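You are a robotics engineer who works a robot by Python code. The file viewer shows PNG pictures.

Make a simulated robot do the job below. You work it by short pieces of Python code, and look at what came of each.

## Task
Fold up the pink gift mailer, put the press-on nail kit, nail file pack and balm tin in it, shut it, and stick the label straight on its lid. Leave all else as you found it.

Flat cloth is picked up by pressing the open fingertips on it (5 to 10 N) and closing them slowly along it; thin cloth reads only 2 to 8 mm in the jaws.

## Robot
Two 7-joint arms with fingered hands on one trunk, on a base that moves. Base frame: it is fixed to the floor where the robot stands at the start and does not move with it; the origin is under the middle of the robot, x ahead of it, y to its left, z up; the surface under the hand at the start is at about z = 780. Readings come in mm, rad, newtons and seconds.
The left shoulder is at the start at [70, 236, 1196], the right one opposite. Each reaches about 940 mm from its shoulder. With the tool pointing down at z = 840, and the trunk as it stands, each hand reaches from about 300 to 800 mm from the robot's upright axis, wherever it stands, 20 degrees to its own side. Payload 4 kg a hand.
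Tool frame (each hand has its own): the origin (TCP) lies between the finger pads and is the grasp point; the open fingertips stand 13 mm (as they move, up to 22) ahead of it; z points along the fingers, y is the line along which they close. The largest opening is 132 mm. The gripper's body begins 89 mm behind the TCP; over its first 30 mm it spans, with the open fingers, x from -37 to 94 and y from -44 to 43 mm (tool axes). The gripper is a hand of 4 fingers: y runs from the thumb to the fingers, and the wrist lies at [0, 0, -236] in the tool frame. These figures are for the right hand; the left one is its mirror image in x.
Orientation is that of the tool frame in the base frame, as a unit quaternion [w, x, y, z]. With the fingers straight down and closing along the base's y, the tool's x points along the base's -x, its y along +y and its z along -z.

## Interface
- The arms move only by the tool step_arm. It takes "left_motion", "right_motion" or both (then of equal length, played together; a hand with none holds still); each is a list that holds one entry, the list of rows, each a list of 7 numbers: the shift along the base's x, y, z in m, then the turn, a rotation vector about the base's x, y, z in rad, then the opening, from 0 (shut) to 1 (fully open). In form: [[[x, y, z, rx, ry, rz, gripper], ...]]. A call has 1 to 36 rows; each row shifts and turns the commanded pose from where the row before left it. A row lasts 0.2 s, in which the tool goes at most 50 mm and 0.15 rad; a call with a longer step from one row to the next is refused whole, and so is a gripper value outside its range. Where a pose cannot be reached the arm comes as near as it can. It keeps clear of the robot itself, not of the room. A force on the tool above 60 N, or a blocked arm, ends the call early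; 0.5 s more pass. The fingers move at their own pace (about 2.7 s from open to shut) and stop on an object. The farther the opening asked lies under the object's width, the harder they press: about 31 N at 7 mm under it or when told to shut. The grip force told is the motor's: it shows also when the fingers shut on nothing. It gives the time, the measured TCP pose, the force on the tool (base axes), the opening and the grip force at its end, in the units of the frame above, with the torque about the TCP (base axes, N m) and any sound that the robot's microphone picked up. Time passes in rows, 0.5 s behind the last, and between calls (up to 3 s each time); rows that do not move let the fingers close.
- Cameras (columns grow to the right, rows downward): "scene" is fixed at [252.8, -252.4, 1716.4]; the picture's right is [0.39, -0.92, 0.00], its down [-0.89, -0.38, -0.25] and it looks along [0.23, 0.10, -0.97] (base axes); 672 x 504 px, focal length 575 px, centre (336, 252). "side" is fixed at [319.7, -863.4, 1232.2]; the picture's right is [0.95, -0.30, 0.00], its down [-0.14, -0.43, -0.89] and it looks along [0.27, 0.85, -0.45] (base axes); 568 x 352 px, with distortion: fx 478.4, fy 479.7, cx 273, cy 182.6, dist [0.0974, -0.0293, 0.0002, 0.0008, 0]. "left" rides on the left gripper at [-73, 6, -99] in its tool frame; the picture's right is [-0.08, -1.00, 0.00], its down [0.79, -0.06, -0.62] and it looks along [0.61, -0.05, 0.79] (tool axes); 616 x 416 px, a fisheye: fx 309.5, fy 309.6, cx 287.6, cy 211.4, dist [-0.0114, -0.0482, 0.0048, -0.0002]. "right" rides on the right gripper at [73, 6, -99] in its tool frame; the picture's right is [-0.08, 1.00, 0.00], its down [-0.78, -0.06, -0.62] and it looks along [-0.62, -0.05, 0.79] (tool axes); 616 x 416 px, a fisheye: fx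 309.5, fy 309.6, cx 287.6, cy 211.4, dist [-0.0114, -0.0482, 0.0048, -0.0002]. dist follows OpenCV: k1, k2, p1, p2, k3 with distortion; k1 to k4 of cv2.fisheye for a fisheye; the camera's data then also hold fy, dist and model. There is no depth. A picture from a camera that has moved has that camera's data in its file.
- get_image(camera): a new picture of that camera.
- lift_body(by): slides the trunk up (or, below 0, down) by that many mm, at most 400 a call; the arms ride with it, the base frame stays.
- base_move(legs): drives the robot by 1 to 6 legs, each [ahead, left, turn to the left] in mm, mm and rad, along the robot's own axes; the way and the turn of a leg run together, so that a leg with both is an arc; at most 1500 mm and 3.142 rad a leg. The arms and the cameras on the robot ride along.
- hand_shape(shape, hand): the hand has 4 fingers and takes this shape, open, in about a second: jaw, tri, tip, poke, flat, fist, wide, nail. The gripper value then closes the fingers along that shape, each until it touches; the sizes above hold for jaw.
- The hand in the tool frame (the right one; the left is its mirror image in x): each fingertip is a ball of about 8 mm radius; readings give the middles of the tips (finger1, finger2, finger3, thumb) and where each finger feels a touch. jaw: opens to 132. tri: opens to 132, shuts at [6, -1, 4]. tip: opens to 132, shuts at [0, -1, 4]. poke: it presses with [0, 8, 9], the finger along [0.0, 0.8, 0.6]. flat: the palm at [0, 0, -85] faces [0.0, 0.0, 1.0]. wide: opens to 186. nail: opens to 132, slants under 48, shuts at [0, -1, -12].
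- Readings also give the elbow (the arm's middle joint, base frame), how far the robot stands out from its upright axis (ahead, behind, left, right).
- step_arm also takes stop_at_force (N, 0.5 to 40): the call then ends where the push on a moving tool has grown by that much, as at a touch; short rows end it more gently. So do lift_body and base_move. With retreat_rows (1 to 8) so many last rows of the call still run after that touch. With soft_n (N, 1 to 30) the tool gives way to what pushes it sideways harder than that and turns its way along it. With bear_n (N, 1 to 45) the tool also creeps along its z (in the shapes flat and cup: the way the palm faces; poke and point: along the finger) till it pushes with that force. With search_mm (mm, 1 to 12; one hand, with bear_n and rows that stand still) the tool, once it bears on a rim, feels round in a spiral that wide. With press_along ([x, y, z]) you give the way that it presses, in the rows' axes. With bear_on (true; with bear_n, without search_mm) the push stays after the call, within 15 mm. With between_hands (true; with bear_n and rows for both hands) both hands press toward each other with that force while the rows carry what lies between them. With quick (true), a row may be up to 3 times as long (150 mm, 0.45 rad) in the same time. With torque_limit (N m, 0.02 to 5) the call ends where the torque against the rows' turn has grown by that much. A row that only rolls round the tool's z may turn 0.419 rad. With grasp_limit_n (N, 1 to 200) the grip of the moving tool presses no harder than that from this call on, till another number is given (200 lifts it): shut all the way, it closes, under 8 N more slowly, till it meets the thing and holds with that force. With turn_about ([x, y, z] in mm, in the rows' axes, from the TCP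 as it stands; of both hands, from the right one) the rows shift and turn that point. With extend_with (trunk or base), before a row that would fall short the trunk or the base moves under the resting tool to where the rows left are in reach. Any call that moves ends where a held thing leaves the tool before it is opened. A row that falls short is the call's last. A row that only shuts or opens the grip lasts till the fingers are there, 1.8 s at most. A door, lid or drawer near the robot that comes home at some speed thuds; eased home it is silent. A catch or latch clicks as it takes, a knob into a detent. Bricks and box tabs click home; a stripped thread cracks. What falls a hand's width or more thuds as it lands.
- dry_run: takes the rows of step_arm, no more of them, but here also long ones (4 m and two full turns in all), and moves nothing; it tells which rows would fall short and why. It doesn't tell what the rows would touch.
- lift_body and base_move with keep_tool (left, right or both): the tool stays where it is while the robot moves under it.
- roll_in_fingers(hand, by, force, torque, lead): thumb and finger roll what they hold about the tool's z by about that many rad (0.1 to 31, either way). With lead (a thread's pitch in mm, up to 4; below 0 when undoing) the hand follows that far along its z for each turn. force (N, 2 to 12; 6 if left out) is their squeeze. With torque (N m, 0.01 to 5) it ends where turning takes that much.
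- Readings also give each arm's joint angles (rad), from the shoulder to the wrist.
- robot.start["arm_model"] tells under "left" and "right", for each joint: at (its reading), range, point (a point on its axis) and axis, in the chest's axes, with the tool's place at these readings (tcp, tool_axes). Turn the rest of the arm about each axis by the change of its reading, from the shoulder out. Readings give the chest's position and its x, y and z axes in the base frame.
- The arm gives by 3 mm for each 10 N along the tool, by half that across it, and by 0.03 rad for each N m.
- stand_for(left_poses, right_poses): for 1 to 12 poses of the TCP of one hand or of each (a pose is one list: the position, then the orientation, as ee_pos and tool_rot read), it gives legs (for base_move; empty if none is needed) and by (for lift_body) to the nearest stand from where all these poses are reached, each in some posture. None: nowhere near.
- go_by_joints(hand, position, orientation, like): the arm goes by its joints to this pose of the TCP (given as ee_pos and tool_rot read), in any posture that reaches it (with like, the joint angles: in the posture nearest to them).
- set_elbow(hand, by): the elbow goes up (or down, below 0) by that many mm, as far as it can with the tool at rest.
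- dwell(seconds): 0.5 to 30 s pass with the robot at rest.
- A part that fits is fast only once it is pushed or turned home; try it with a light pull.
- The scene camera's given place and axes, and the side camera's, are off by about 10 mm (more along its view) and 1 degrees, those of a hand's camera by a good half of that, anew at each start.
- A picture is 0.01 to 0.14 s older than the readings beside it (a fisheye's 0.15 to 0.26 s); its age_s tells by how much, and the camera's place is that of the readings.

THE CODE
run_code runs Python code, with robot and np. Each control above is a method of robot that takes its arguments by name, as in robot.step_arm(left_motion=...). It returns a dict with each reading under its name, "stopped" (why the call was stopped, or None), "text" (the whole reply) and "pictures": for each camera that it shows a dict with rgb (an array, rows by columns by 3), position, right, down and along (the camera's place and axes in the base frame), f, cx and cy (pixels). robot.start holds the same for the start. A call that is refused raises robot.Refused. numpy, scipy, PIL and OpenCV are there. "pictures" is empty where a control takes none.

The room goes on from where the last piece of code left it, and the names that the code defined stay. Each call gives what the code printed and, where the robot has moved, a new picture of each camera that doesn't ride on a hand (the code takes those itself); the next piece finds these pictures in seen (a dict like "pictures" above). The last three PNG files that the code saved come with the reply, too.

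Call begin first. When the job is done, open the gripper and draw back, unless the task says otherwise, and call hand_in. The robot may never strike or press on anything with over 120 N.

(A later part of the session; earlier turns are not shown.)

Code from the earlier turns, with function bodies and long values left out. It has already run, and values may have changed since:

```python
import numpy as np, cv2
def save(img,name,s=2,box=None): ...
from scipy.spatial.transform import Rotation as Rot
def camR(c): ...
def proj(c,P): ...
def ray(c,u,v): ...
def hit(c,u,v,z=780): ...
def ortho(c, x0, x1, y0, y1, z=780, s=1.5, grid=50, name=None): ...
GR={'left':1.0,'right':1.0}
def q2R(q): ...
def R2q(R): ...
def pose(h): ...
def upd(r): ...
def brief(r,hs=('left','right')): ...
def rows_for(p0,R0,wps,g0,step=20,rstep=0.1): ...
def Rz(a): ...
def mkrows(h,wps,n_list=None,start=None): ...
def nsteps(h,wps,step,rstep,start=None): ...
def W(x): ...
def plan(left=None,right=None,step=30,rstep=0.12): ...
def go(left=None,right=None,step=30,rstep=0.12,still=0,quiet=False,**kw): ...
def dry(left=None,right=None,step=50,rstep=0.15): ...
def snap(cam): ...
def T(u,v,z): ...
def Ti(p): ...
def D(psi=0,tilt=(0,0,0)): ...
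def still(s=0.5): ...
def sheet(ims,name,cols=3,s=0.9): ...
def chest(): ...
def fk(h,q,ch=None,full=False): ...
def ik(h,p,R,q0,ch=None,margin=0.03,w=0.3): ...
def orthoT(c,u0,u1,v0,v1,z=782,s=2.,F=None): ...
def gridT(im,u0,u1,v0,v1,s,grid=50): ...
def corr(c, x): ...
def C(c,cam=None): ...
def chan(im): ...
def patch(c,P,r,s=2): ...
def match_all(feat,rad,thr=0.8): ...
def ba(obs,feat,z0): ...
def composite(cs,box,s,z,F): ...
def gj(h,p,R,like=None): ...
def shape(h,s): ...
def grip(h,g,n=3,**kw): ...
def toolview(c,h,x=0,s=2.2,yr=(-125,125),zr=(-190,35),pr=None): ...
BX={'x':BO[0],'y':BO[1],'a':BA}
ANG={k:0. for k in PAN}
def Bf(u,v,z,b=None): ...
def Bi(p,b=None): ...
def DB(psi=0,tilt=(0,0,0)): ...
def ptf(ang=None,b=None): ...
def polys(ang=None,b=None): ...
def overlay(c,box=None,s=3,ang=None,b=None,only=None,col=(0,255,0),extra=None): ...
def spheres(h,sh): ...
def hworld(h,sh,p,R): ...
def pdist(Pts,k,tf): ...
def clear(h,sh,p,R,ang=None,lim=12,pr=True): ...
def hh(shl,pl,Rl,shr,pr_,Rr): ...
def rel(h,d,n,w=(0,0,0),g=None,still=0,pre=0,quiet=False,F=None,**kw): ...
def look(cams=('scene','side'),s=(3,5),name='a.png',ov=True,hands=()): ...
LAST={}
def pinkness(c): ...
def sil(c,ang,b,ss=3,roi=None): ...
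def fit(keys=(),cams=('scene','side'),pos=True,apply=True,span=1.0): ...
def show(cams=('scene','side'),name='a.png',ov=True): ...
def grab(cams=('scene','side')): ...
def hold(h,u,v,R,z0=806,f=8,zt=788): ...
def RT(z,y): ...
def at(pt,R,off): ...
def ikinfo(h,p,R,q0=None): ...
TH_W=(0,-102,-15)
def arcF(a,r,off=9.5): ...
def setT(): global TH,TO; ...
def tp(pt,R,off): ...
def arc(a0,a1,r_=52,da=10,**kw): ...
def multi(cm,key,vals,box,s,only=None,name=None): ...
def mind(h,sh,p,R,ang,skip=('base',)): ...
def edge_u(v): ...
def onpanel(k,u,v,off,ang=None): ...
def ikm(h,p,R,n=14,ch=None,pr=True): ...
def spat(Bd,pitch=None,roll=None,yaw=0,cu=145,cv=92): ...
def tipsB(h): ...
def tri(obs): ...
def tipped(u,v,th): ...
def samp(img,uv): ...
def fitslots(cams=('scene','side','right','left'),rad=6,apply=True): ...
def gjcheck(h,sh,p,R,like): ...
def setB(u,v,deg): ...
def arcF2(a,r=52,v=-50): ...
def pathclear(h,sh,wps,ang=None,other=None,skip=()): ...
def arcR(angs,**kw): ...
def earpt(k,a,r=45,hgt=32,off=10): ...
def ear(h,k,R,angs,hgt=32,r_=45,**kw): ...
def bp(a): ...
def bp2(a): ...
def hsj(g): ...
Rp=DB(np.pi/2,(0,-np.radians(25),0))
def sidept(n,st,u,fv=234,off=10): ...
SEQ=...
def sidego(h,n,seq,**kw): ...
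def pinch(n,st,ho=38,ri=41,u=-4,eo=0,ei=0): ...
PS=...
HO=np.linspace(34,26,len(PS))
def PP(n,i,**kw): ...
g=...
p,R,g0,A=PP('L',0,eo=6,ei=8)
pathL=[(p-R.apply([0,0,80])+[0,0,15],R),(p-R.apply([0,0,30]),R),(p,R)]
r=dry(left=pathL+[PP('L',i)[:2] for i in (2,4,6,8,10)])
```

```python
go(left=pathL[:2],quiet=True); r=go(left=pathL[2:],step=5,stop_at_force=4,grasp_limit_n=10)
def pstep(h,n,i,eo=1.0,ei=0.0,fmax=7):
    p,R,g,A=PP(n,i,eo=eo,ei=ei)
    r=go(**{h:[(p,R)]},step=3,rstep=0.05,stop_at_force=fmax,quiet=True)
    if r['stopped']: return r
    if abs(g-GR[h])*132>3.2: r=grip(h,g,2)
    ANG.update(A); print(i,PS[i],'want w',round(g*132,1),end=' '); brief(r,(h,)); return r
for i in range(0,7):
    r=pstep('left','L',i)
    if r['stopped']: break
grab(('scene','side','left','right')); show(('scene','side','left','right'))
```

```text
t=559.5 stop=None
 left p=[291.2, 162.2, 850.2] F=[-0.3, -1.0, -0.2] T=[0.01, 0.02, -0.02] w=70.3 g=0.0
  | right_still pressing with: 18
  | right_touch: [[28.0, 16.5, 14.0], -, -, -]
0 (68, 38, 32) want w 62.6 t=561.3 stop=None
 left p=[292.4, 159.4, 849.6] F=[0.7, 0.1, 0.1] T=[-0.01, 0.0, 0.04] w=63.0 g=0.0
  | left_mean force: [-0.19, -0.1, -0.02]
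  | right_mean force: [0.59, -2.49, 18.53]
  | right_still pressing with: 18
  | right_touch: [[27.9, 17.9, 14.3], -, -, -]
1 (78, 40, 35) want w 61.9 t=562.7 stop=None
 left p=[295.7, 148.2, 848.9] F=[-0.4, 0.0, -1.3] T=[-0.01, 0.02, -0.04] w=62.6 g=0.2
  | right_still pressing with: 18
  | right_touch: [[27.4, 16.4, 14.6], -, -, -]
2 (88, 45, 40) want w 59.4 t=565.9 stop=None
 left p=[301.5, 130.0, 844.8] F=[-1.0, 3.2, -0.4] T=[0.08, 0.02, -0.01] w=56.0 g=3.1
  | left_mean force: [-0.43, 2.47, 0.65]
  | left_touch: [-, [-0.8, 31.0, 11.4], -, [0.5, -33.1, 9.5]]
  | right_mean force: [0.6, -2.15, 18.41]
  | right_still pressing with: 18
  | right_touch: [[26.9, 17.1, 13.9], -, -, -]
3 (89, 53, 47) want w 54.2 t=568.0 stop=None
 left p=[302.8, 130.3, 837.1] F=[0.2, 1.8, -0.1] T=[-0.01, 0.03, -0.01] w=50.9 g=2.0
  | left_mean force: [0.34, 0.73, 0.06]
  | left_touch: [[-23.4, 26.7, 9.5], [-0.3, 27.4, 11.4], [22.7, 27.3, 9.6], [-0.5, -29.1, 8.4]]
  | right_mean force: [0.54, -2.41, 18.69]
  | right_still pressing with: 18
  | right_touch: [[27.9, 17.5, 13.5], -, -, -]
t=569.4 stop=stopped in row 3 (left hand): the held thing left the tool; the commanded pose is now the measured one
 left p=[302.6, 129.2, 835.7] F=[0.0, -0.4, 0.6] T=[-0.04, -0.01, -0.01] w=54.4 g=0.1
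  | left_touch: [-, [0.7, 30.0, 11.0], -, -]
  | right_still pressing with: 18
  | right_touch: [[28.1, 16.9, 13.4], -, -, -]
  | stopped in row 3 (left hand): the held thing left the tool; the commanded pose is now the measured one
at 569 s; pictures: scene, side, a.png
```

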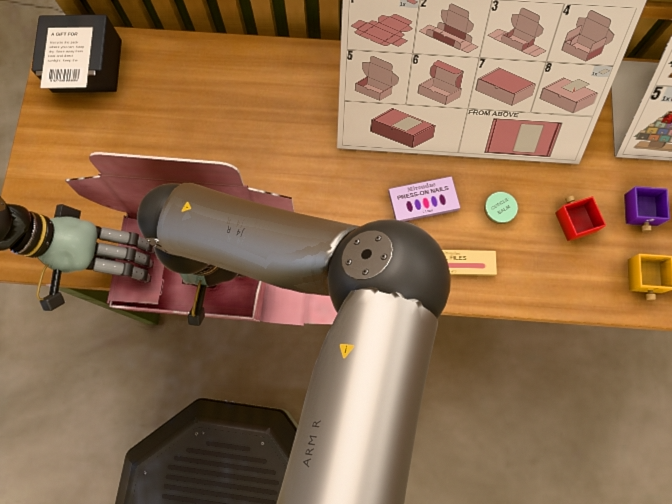

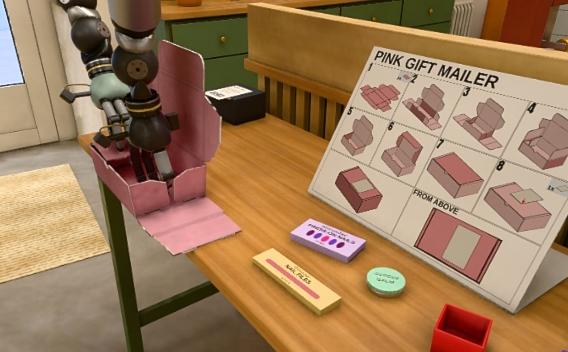

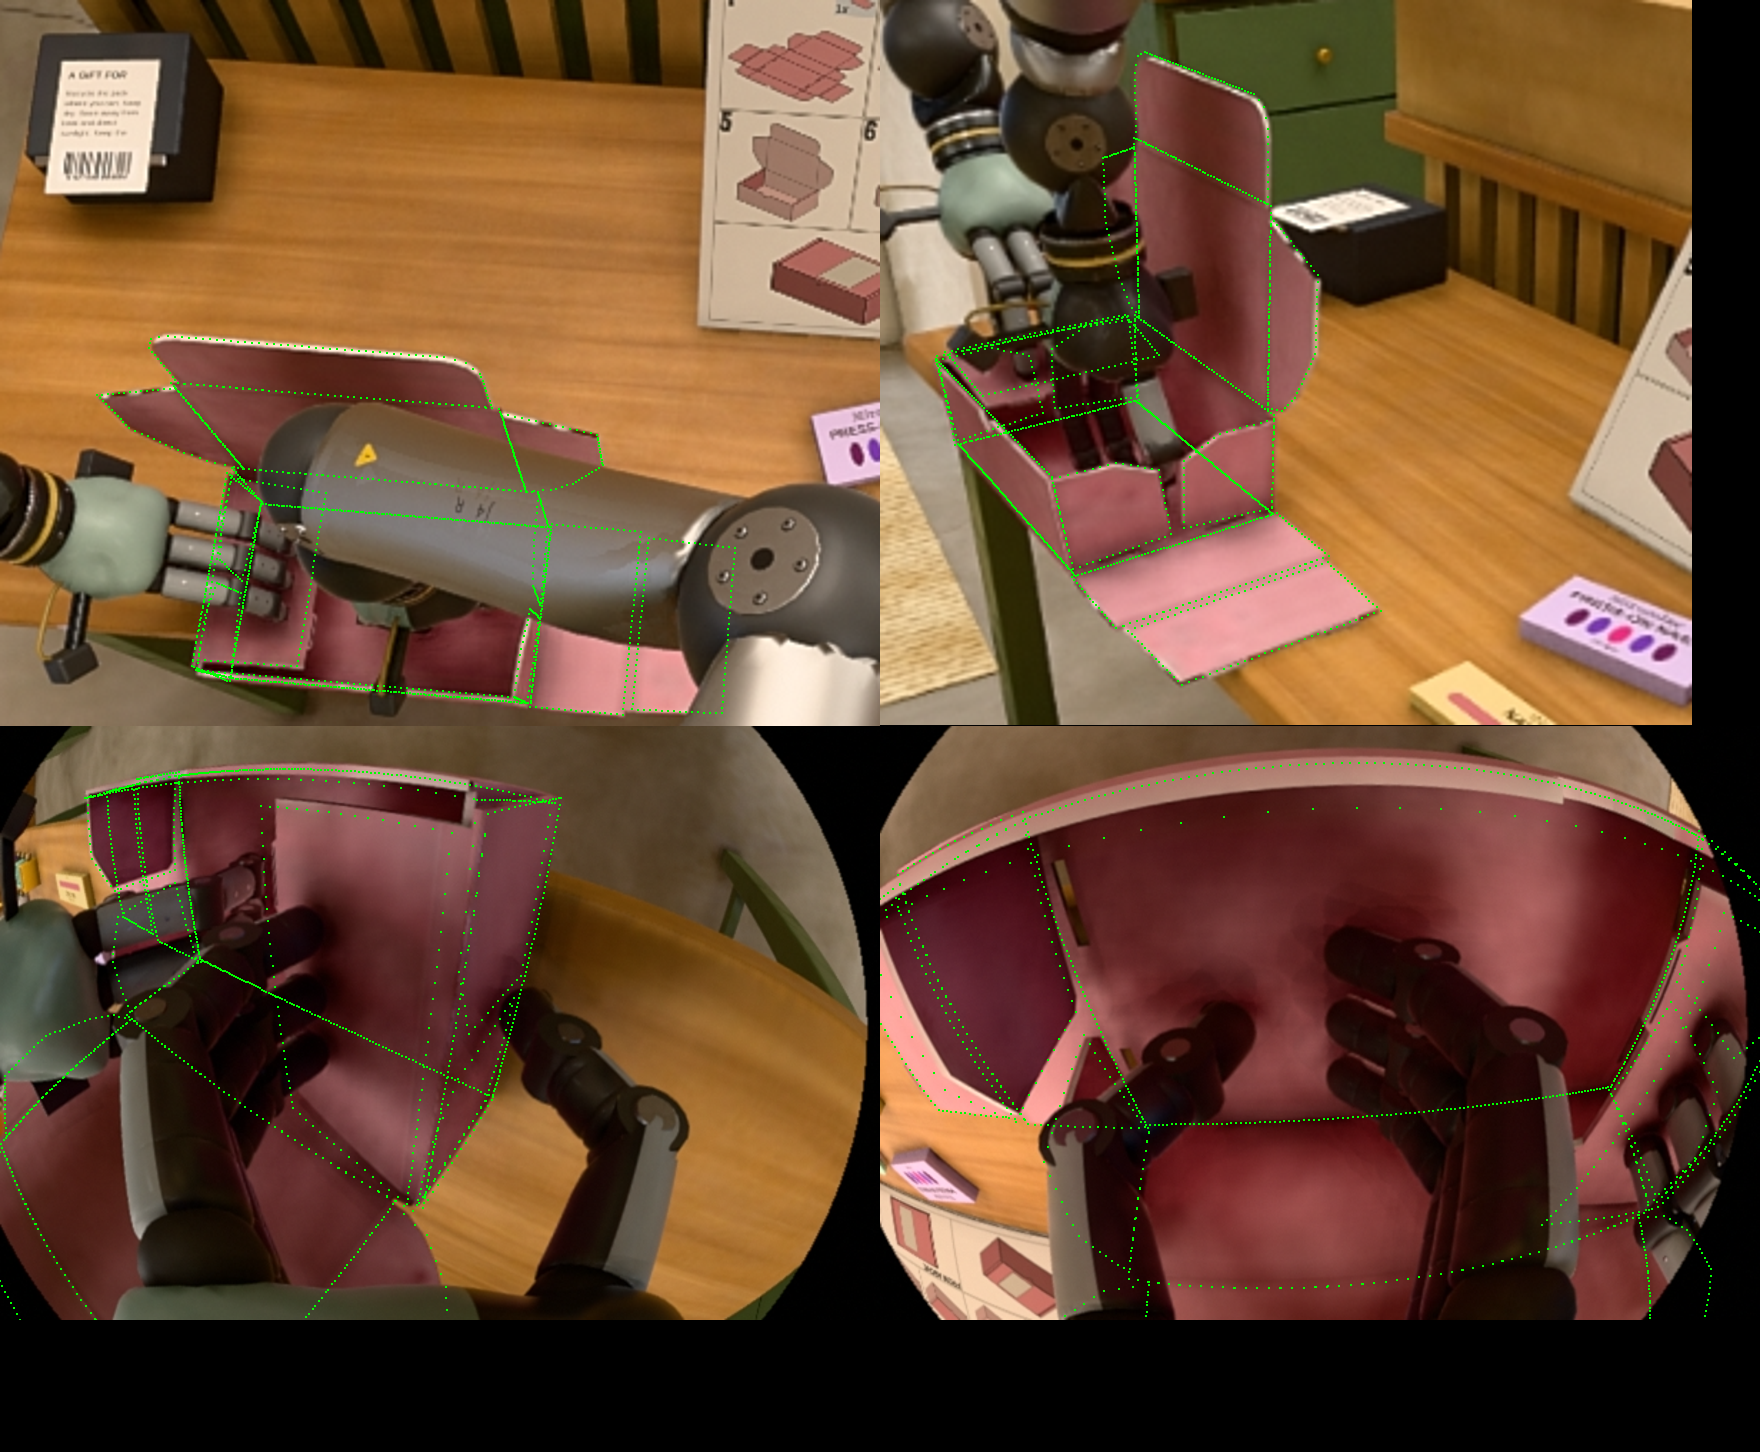

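```python
def pstep(h,n,i,eo=1.0,ei=0.0,fmax=7):
    p,R,g,A=PP(n,i,eo=eo,ei=ei)
    for k in range(4):
        r=go(**{h:[(p,R)]},step=3,rstep=0.05,stop_at_force=fmax,quiet=True)
        if not(r['stopped'] and 'held thing' in r['stopped']): break
    if r['stopped']: return r
    if abs(g-GR[h])*132>3.2: r=grip(h,g,2)
    if r['stopped'] and 'held thing' in r['stopped']: r=dict(r,stopped=None)
    ANG.update(A); print(i,PS[i],'want w',round(g*132,1),end=' '); brief(r,(h,)); return r
for i in range(4,9):
    r=pstep('left','L',i)
    if r['stopped']: break
grab(('scene','side','left','right')); show(('scene','side','left','right'))
```

```text
4 (89, 60, 54) want w 48.2 t=571.4 stop=None
 left p=[301.1, 131.3, 833.1] F=[-0.8, 2.0, 0.4] T=[0.04, -0.02, -0.03] w=45.3 g=1.9
  | left_mean force: [0.05, 0.72, 0.96]
  | left_touch: [[-23.5, 24.4, 9.7], [0.7, 25.0, 10.3], [22.6, 24.4, 10.0], [0.1, -25.3, 6.9]]
  | right_mean force: [0.39, -1.72, 18.63]
  | right_still pressing with: 18
  | right_touch: [[28.3, 17.2, 13.6], -, -, -]
5 (89, 66, 61) want w 41.7 t=573.4 stop=None
 left p=[302.1, 129.6, 824.6] F=[-0.2, -0.1, 1.4] T=[0.01, 0.02, 0.0] w=42.9 g=5.0
  | left_mean force: [-0.27, -0.03, 1.23]
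  | left_touch: [[-22.9, 23.6, 8.5], [-0.1, 23.8, 9.2], [23.2, 23.1, 8.8], [0.0, -22.9, 5.4]]
  | right_mean force: [0.89, -2.2, 18.52]
  | right_still pressing with: 18
  | right_touch: [[28.3, 17.2, 14.2], -, -, -]
6 (89, 72, 68) want w 34.4 t=576.1 stop=None
 left p=[301.9, 132.3, 825.3] F=[-0.7, -0.9, 0.7] T=[-0.05, -0.02, -0.02] w=37.6 g=5.4
  | left_mean force: [0.26, -0.67, 0.97]
  | left_touch: [[-22.6, 20.5, 8.6], [-0.1, 21.1, 7.5], [23.3, 21.0, 8.1], [0.6, -19.3, 5.2]]
  | right_mean force: [0.21, -1.59, 18.69]
  | right_still pressing with: 18
  | right_touch: [[28.3, 16.8, 14.3], -, -, -]
7 (89, 77, 74) want w 27.6 t=578.2 stop=None
 left p=[300.0, 136.7, 818.1] F=[-0.7, 3.0, 0.5] T=[0.03, 0.0, -0.03] w=26.7 g=3.7
  | left_mean force: [-0.28, 0.82, 1.38]
  | left_touch: [[-22.8, 13.6, 5.4], [0.1, 13.2, 5.9], [23.1, 13.2, 6.1], [-0.4, -12.8, 4.5]]
  | right_mean force: [0.34, -1.7, 18.72]
  | right_still pressing with: 18
  | right_touch: [[27.4, 17.2, 13.6], -, -, -]
8 (89, 82, 79) want w 21.0 t=580.1 stop=None
 left p=[298.4, 137.2, 814.7] F=[0.0, 3.5, -0.6] T=[0.03, 0.0, 0.03] w=23.6 g=10.2
  | left_mean force: [0.54, 3.28, 0.22]
  | left_touch: [[-23.5, 10.8, 6.4], [0.2, 10.4, 5.8], [23.2, 10.8, 5.8], [0.2, -11.8, 4.8]]
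  | right_mean force: [0.23, -1.76, 18.37]
  | right_still pressing with: 18
  | right_touch: [[28.2, 16.6, 14.2], -, -, -]
at 580 s; pictures: scene, side, a.png
```

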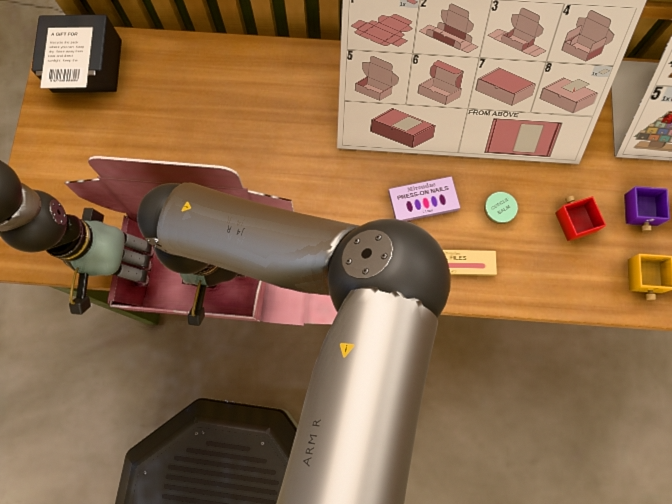

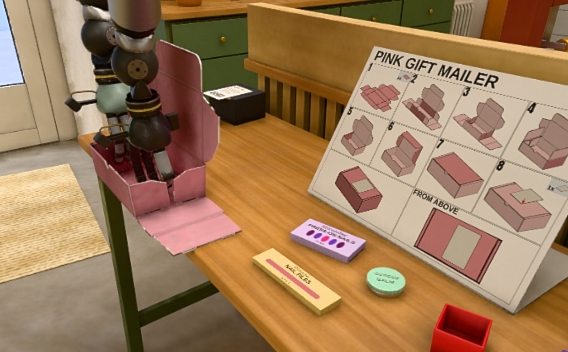

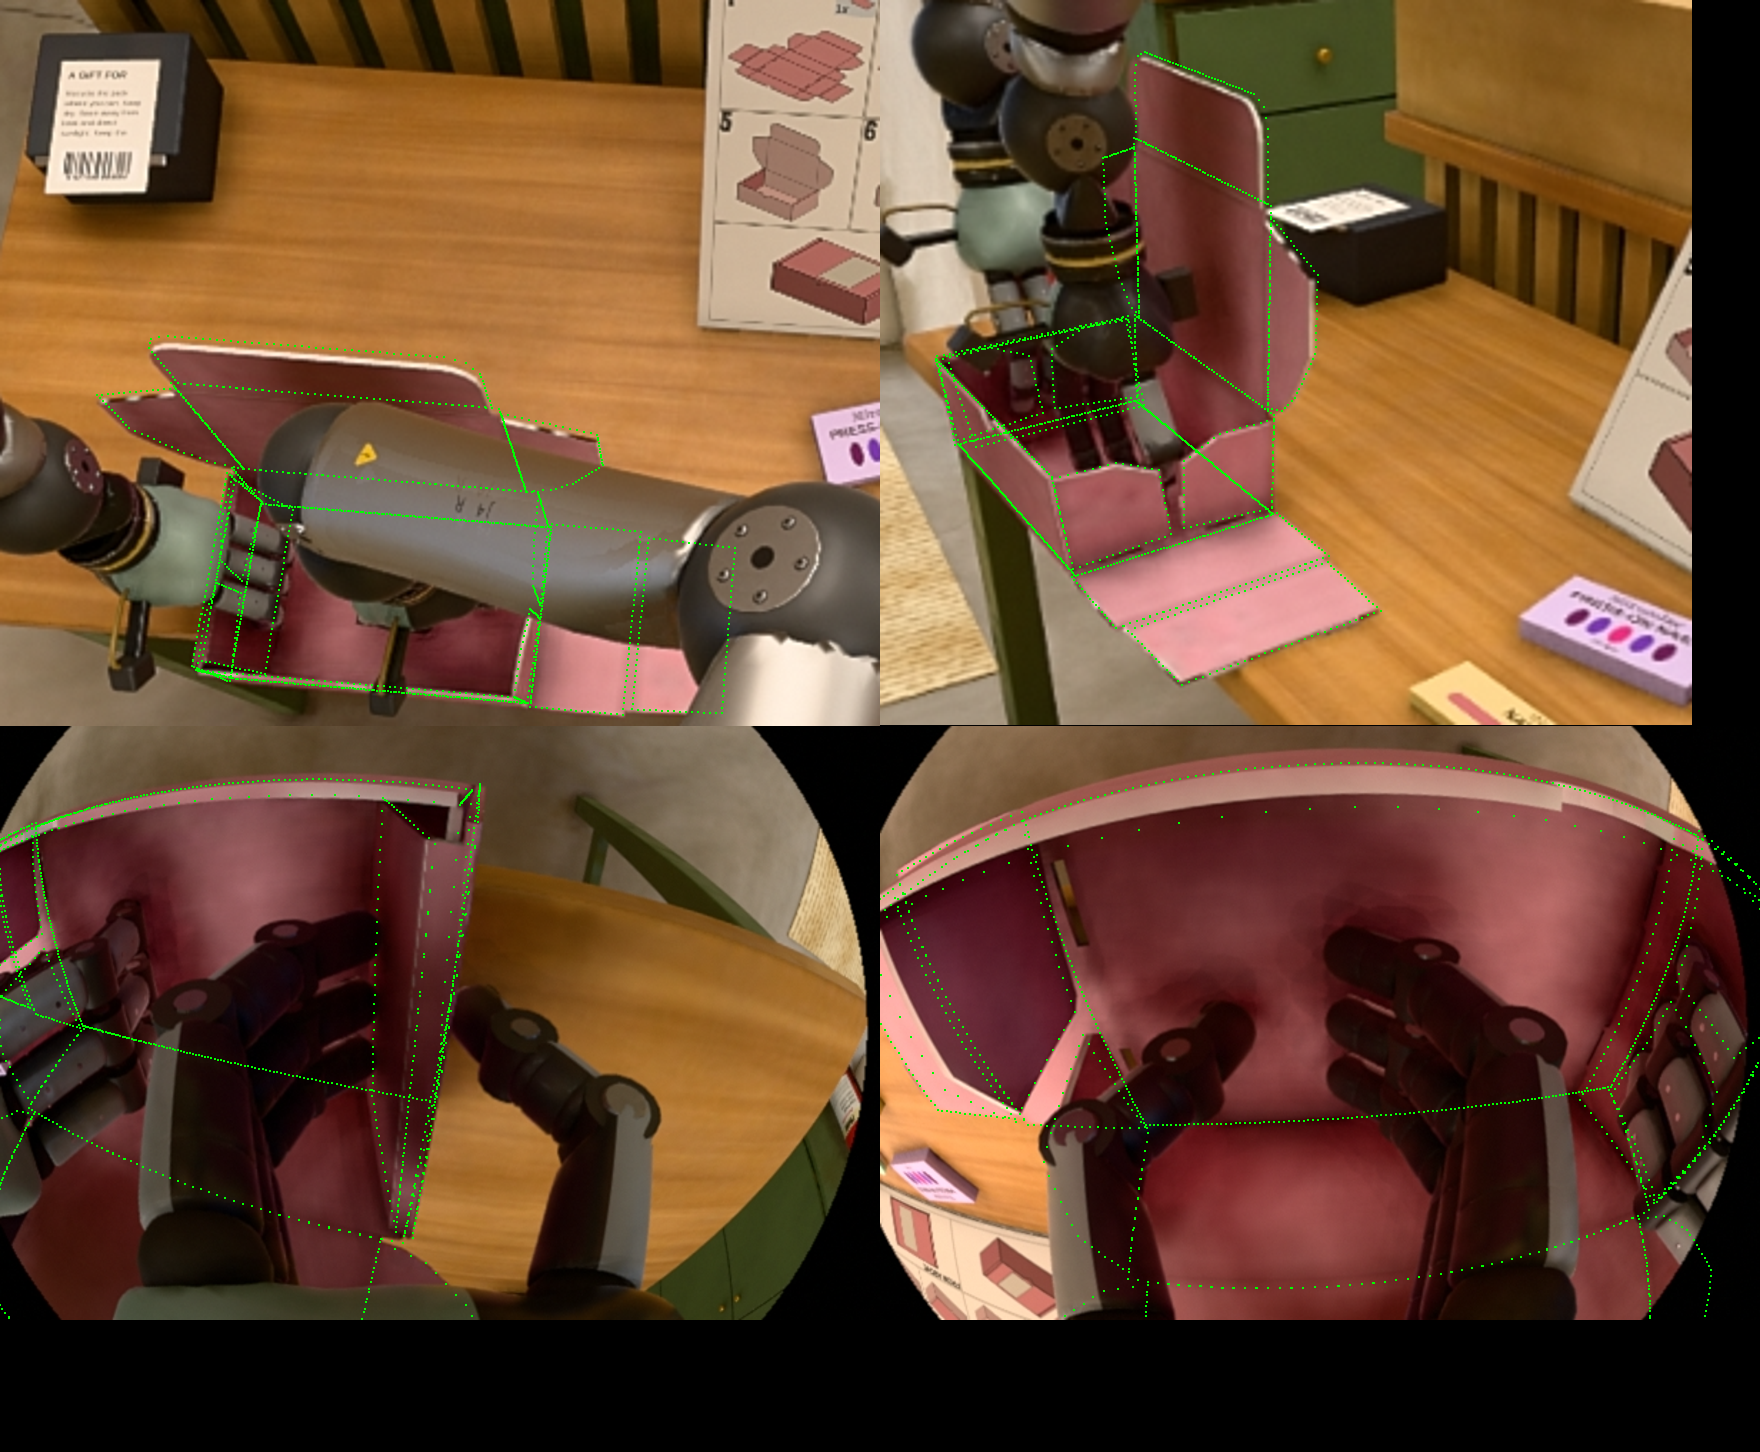

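```python
r=grip('left',GR['left'],2,grasp_limit_n=18); brief(r,('left',))
r=pstep('left','L',9,eo=1.5)
grab(('scene','side','left','right')); show(('scene','side','left','right'))
```

```text
t=580.9 stop=None
 left p=[298.4, 137.2, 814.8] F=[-0.1, 3.6, 0.6] T=[0.02, 0.03, 0.03] w=22.6 g=10.5
  | left_mean force: [0.52, 3.59, 0.27]
  | left_touch: [[-22.9, 11.1, 6.1], [0.2, 11.5, 6.3], [22.9, 10.6, 6.1], [-0.1, -12.9, 3.4]]
  | right_mean force: [0.29, -1.73, 18.26]
  | right_still pressing with: 18
  | right_touch: [[28.2, 16.7, 13.2], -, -, -]
9 (89, 86, 83) want w 16.0 t=582.2 stop=None
 left p=[298.8, 137.5, 814.8] F=[-2.3, 1.9, 2.0] T=[-0.04, 0.01, 0.02] w=21.4 g=18.3
  | left_mean force: [-2.19, 0.55, 2.35]
  | left_touch: [[-22.7, 10.2, 5.8], [-0.1, 11.4, 6.0], [23.4, 11.2, 5.9], [0.1, -11.8, 3.9]]
  | right_mean force: [1.0, -1.99, 17.9]
  | right_still pressing with: 18
  | right_touch: [[27.6, 16.5, 13.7], -, -, -]
at 582 s; pictures: scene, side, a.png
```

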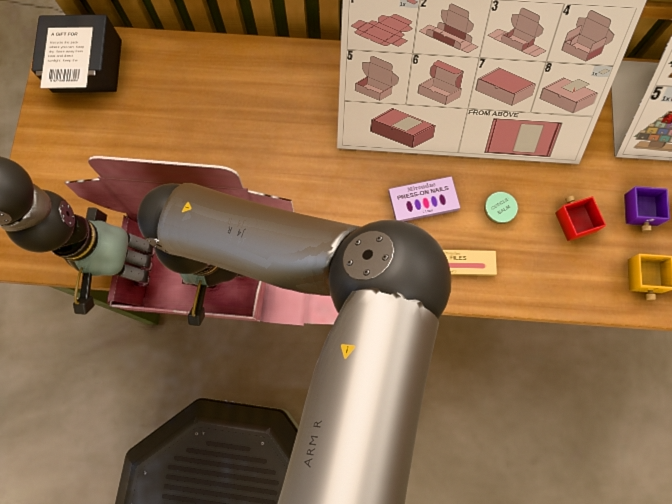

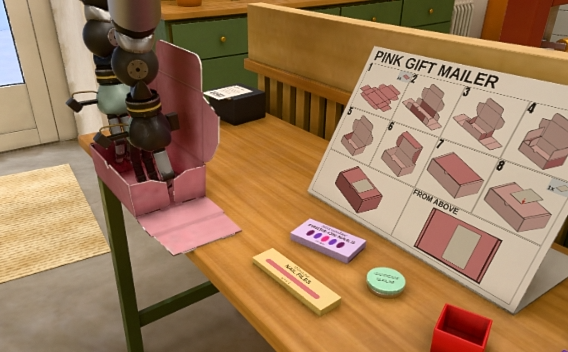

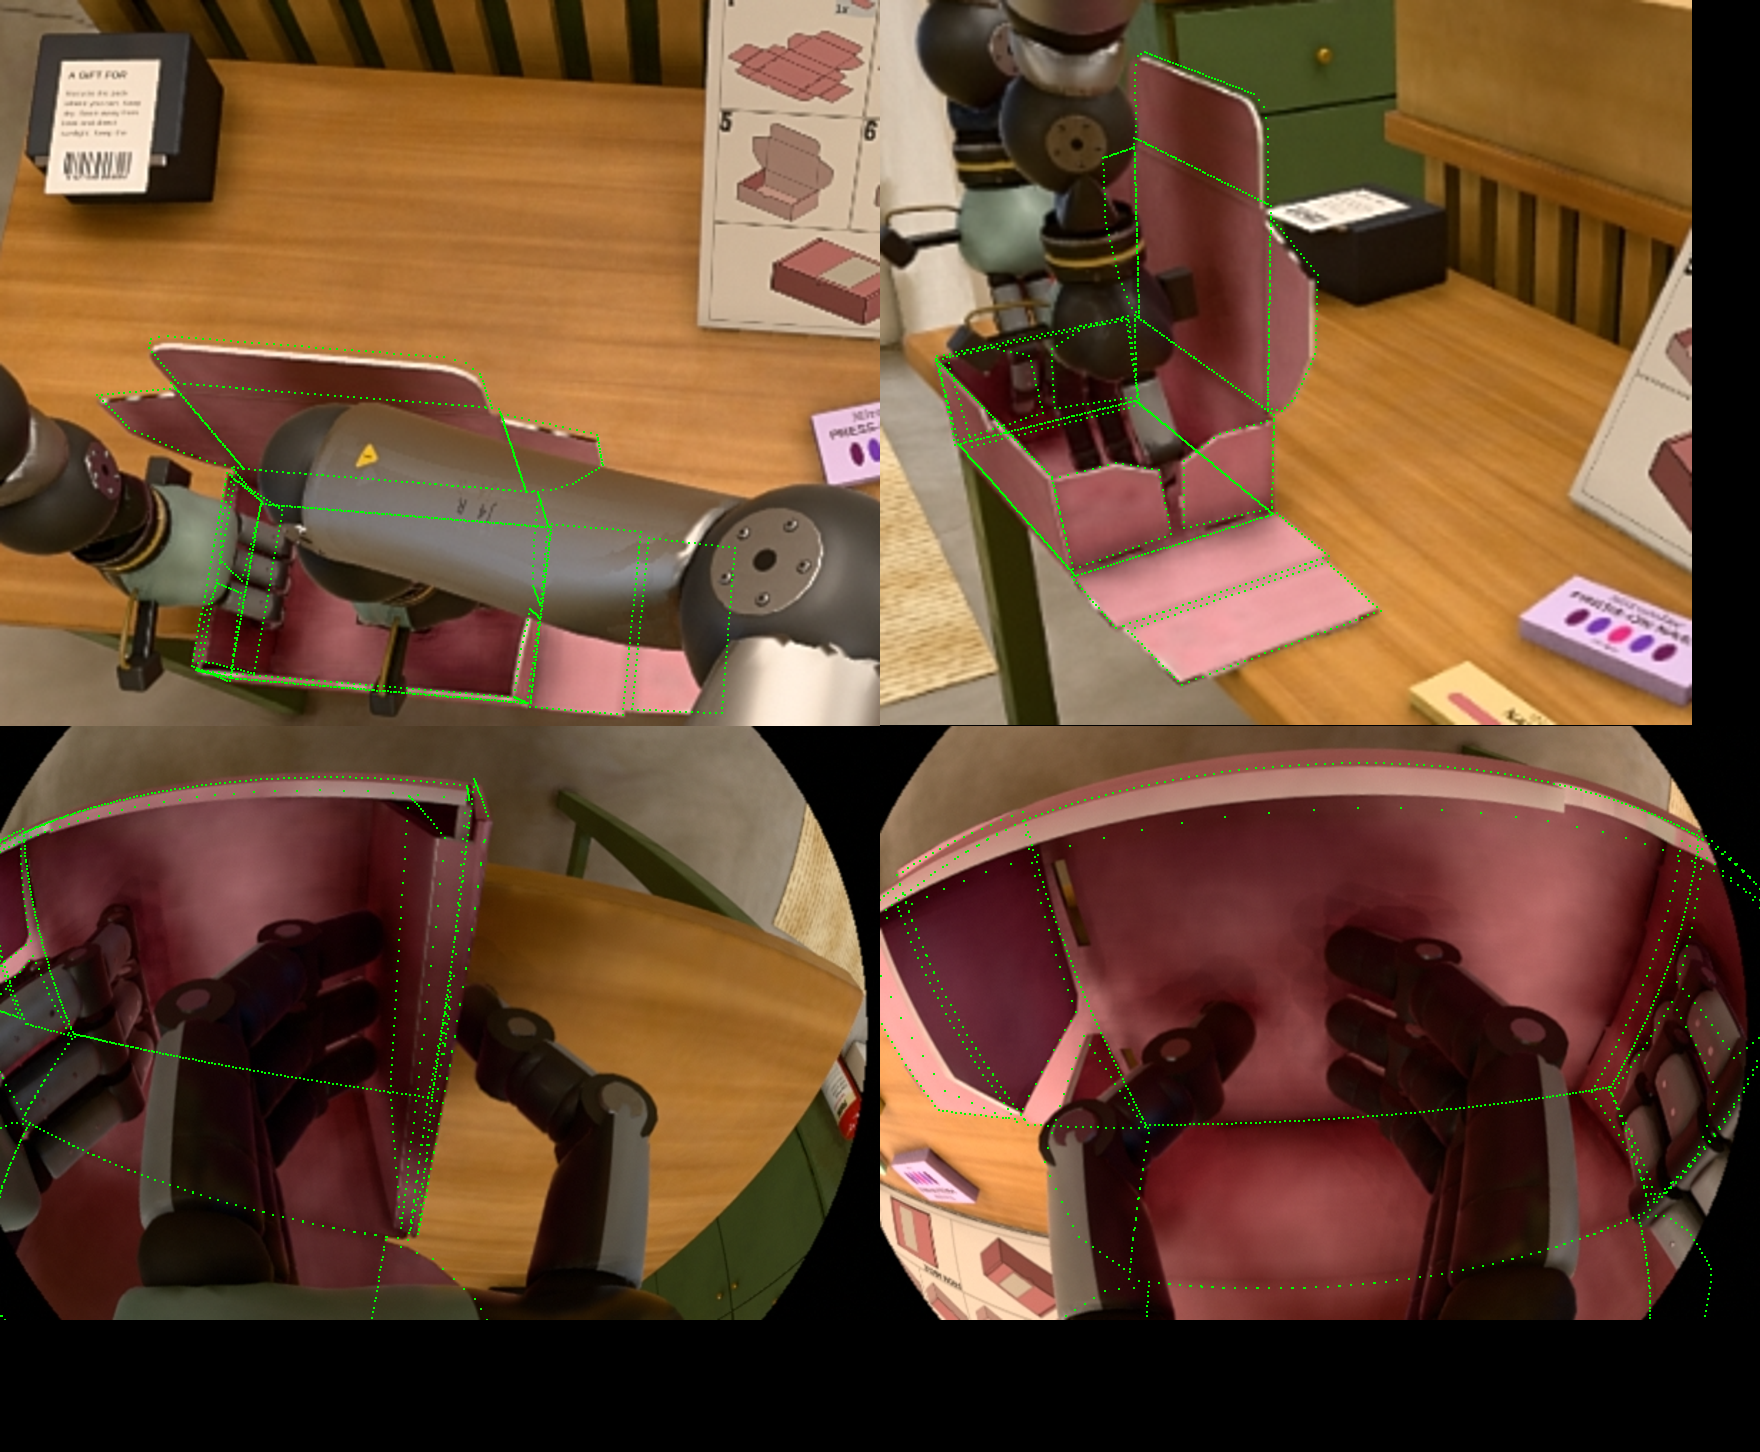

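```python
def bright(im,g=0.55): return (255*(np.asarray(im)/255.)**g).astype(np.uint8)
def zoom(cm,box,s,only=(),g=0.55,ang=None,extra=None):
    c=dict(LAST[cm]); c['rgb']=bright(c['rgb'],g); return overlay(c,box,s,only=only,ang=ang,extra=extra)
sheet([zoom('left',(230,10,400,380),3.2),zoom('right',(440,50,616,380),3.2),zoom('scene',(90,200,180,325),7)],'a.png',3,1)
```

```text
at 582 s; pictures: a.png
```

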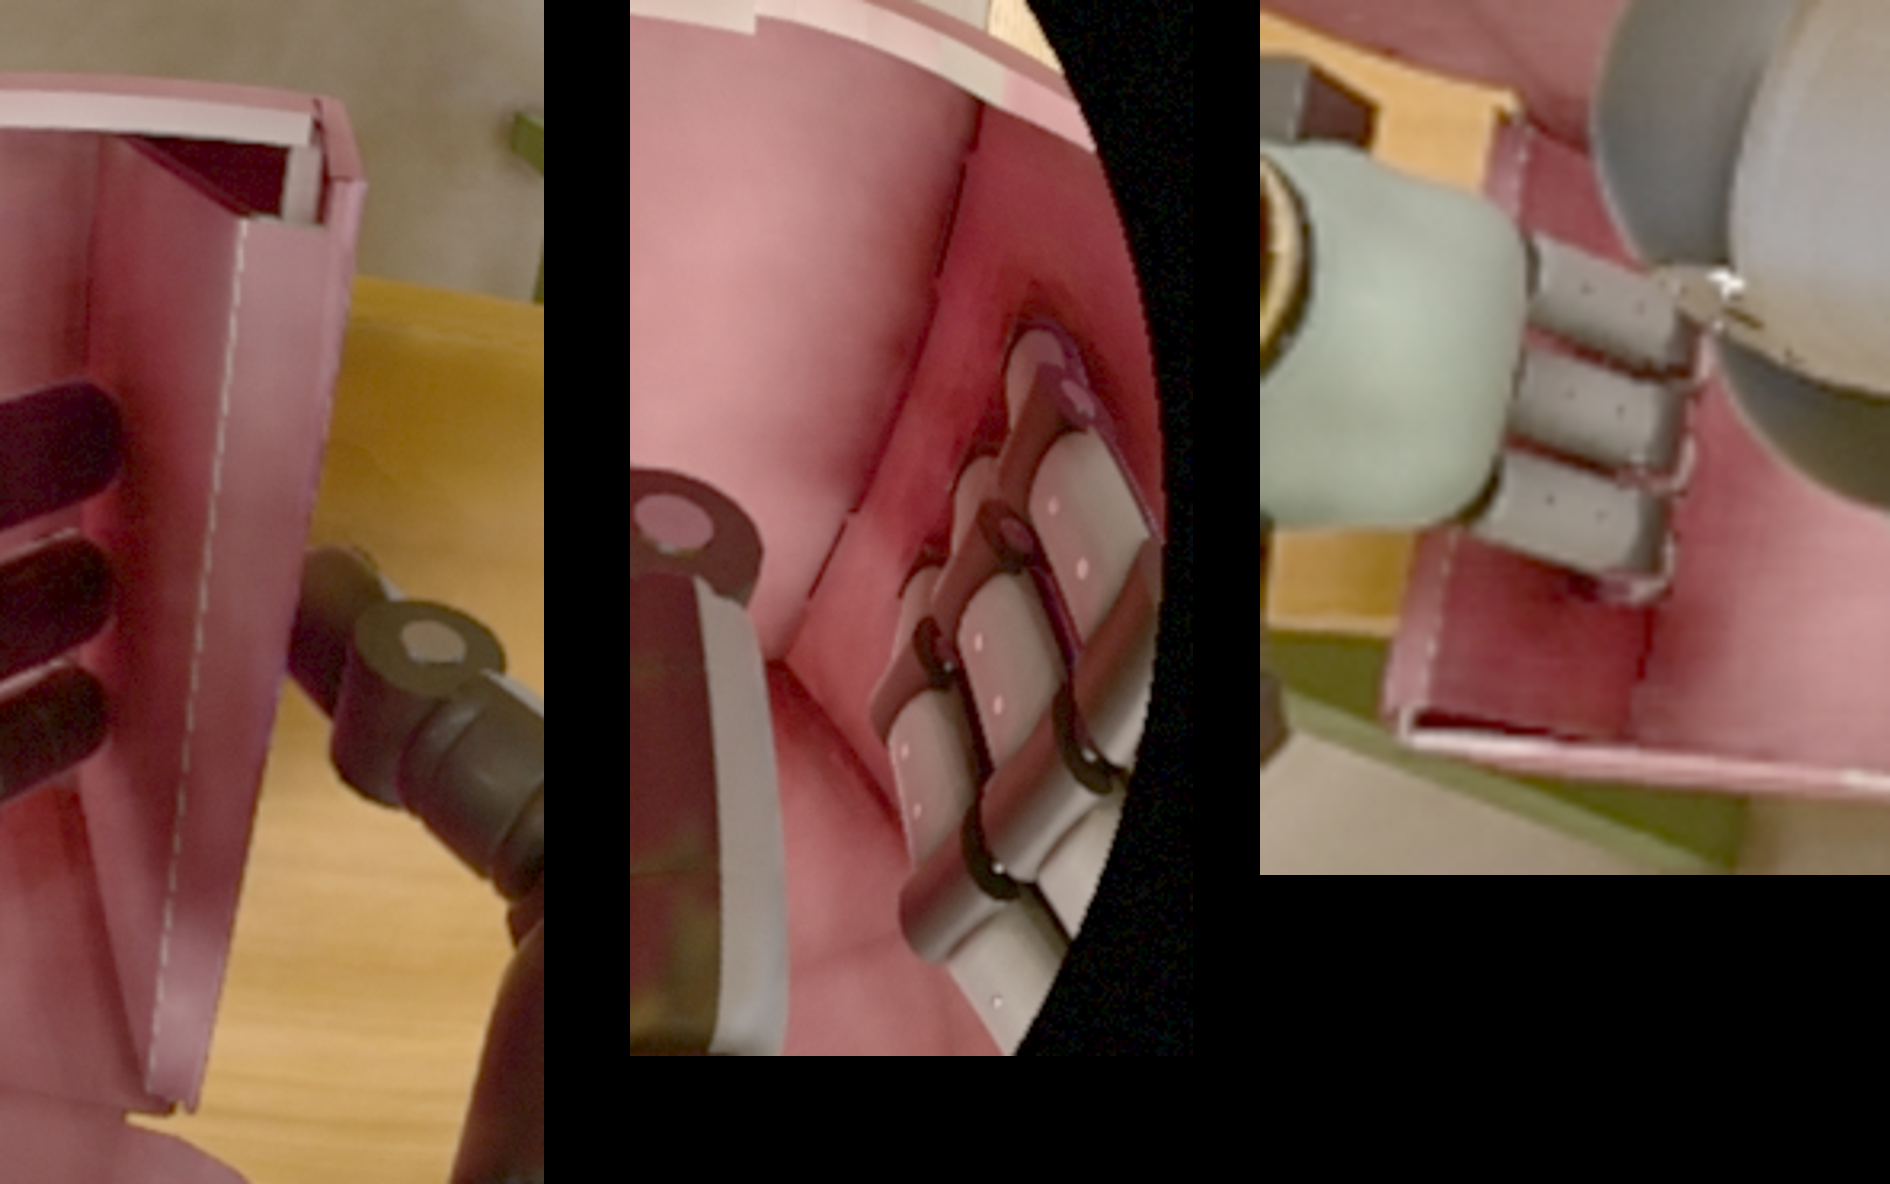

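```python
import inspect
grab(('scene','side','left','right'))
show(('scene','side'),'a.png',ov=False)
sheet([zoom('left',None,1.5),zoom('right',None,1.5)],'b.png',cols=2,s=1)
r=still(0.5); brief(r); print(tipsB('left')); print(r['text'])
```

```text
t=582.8 stop=None
 left p=[298.8, 137.7, 814.8] F=[-2.6, 1.0, 2.1] T=[-0.07, -0.01, -0.02] w=21.4 g=17.9
 right p=[355.1, -2.6, 799.6] F=[1.5, -2.8, 18.0] T=[0.1, 0.56, 0.03] w=20.2 g=0.1
  | left_mean force: [-2.76, 1.36, 1.78]
  | left_touch: [[-23.2, 10.8, 5.5], [-0.5, 10.9, 5.8], [23.3, 10.8, 6.3], [0.2, -12.1, 3.3]]
  | right_mean force: [0.58, -2.26, 17.79]
  | right_still pressing with: 18
  | right_touch: [[28.1, 16.8, 13.6], -, -, -]
[[-27.5  87.8 812.8]
 [ -5.2  87.7 812.1]
 [ 18.1  87.7 812.2]
 [ -4.9 122.8 809.8]]
time: 582.8
left_ee_pos: [298.8, 137.7, 814.8]
left_tool_rot: [0.055, 0.986, 0.156, 0.007]
left_force: [-2.6, 1.0, 2.1]
left_mean force: [-2.76, 1.36, 1.78]
left_ft_torque: [-0.07, -0.01, -0.02]
left_width: 21.4
left_gripper_force: 17.9
left_shape: jaw
left_fingertips: [[-22.9, 16.9, 4.0], [-0.6, 17.0, 4.6], [22.7, 17.0, 4.4], [-0.2, -18.2, 3.0]]
left_touch: [[-23.2, 10.8, 5.5], [-0.5, 10.9, 5.8], [23.3, 10.8, 6.3], [0.2, -12.1, 3.3]]
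left_joint angles: [1.485, 0.499, -2.042, 1.744, -0.969, -0.124, 1.258]
left_elbow: [145.9, 371.3, 1263.8]
right_ee_pos: [355.1, -2.6, 799.6]
right_tool_rot: [0.036, -0.158, 0.987, 0.009]
right_force: [1.5, -2.8, 18.0]
right_mean force: [0.58, -2.26, 17.79]
right_still pressing with: 18
right_ft_torque: [0.1, 0.56, 0.03]
right_width: 20.2
right_gripper_force: 0.1
right_shape: jaw
right_fingertips: [[23.1, 19.0, 5.3], [0.5, 18.0, 4.5], [-22.8, 16.4, 4.3], [-0.1, -19.5, 3.6]]
right_touch: [[28.1, 16.8, 13.6], -, -, -]
right_joint angles: [1.459, 0.211, -2.056, 1.569, -1.031, -0.182, 1.297]
right_elbow: [339.5, -256.1, 1252.9]
trunk travel left (down, up): [-788.0, 152.0]
robot x, y, heading: [-127.9, -95.9, 0.261]
stands out: [539.0, 288.0, 456.0, 356.0]
chest position: [-126.4, -91.3, 1306.0]
chest axes: [[0.966, 0.2586, -0.0022], [-0.2586, 0.966, -0.0005], [0.002, 0.0011, 1.0]]
at 583 s; pictures: scene, side, a.png, b.png
```

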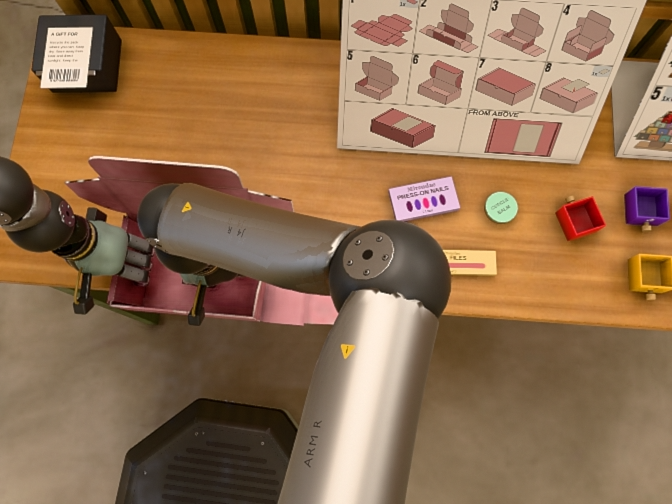

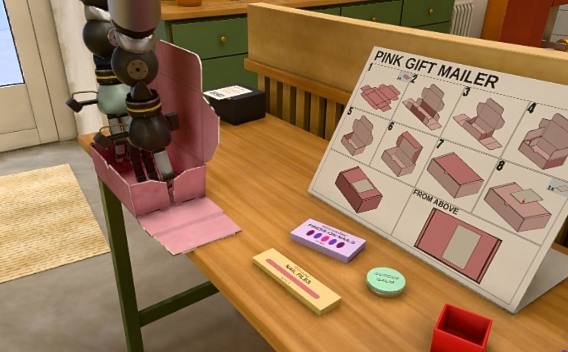

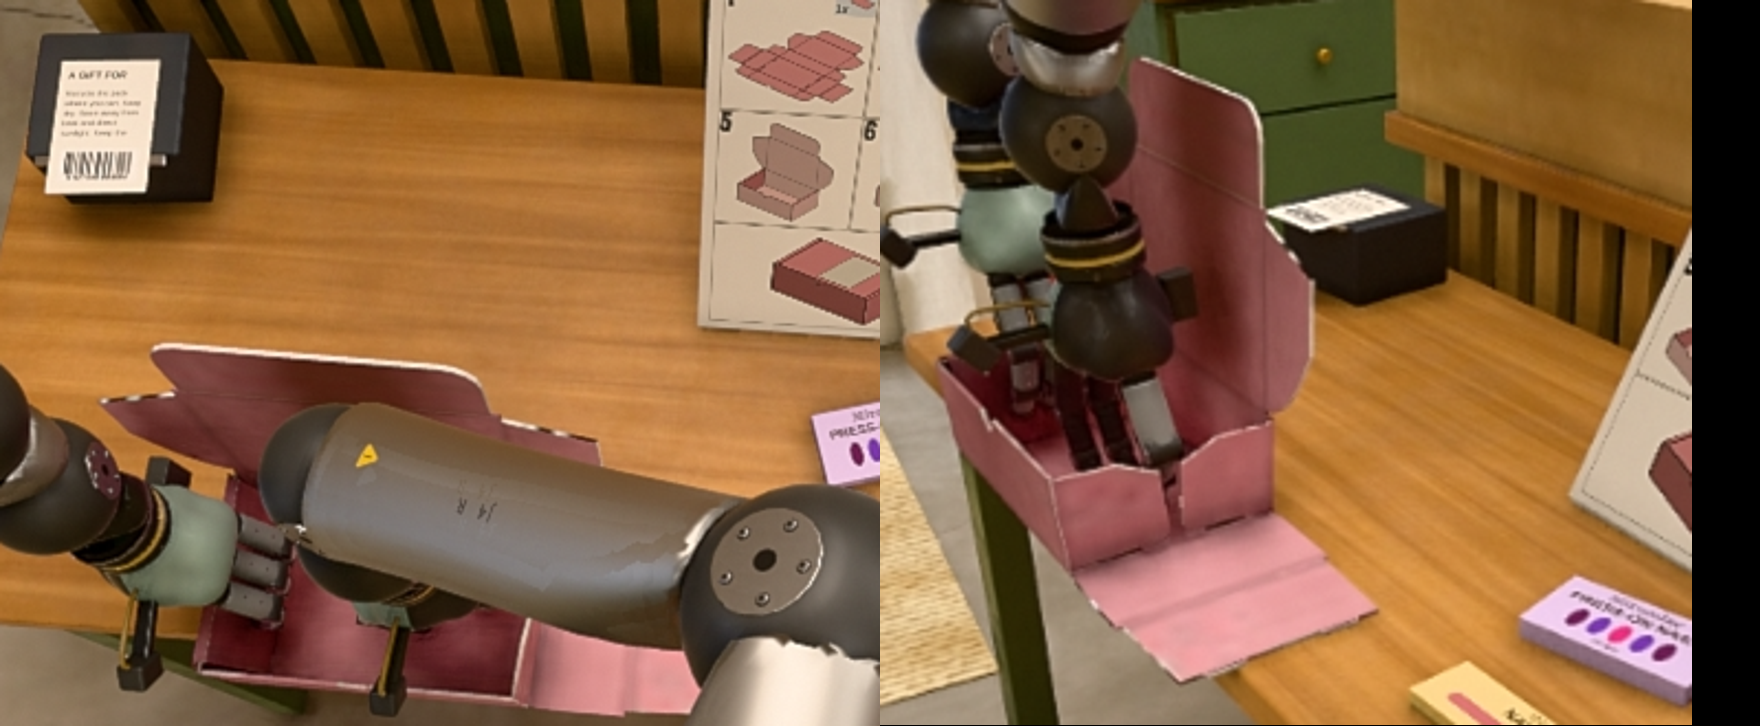

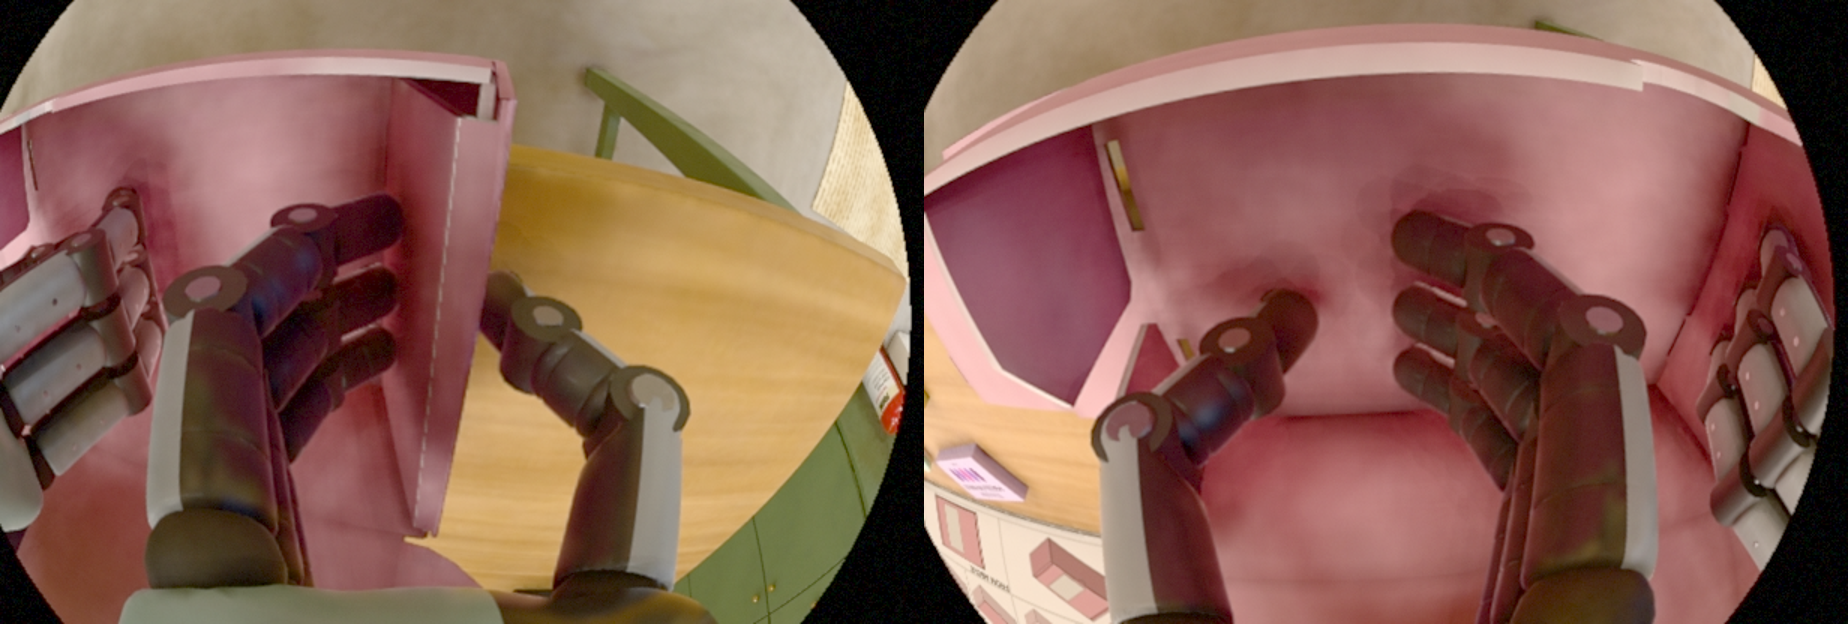

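```python
print(GR, Bi(pose('left')[0]))
r=rel('left',(0,1.5,2),4,g=0.06,still=3,grasp_limit_n=26); print(tipsB('left'))
```

```text
{'left': 0.12104852204169637, 'right': 0.15} [ -4.63108632 105.06217197 814.8       ]
t=585.3 stop=None
 left p=[299.0, 137.5, 815.9] F=[0.1, -0.2, -0.9] T=[-0.09, -0.07, 0.03] w=19.8 g=26.1
  | left_mean force: [-0.57, -0.07, -0.33]
  | left_touch: [[-23.1, 11.0, 5.9], [0.3, 11.1, 6.2], [22.6, 11.5, 6.8], [0.8, -9.4, 3.0]]
  | right_mean force: [0.11, -1.4, 17.67]
  | right_still pressing with: 18
  | right_touch: [[27.8, 16.8, 13.9], -, -, -]
   B: [ -4.5 104.8 815.9]
[[-27.9  88.  812.4]
 [ -3.9  88.9 812.7]
 [ 18.4  86.8 812.8]
 [ -4.8 120.8 810.8]]
at 585 s; pictures: scene, side
```

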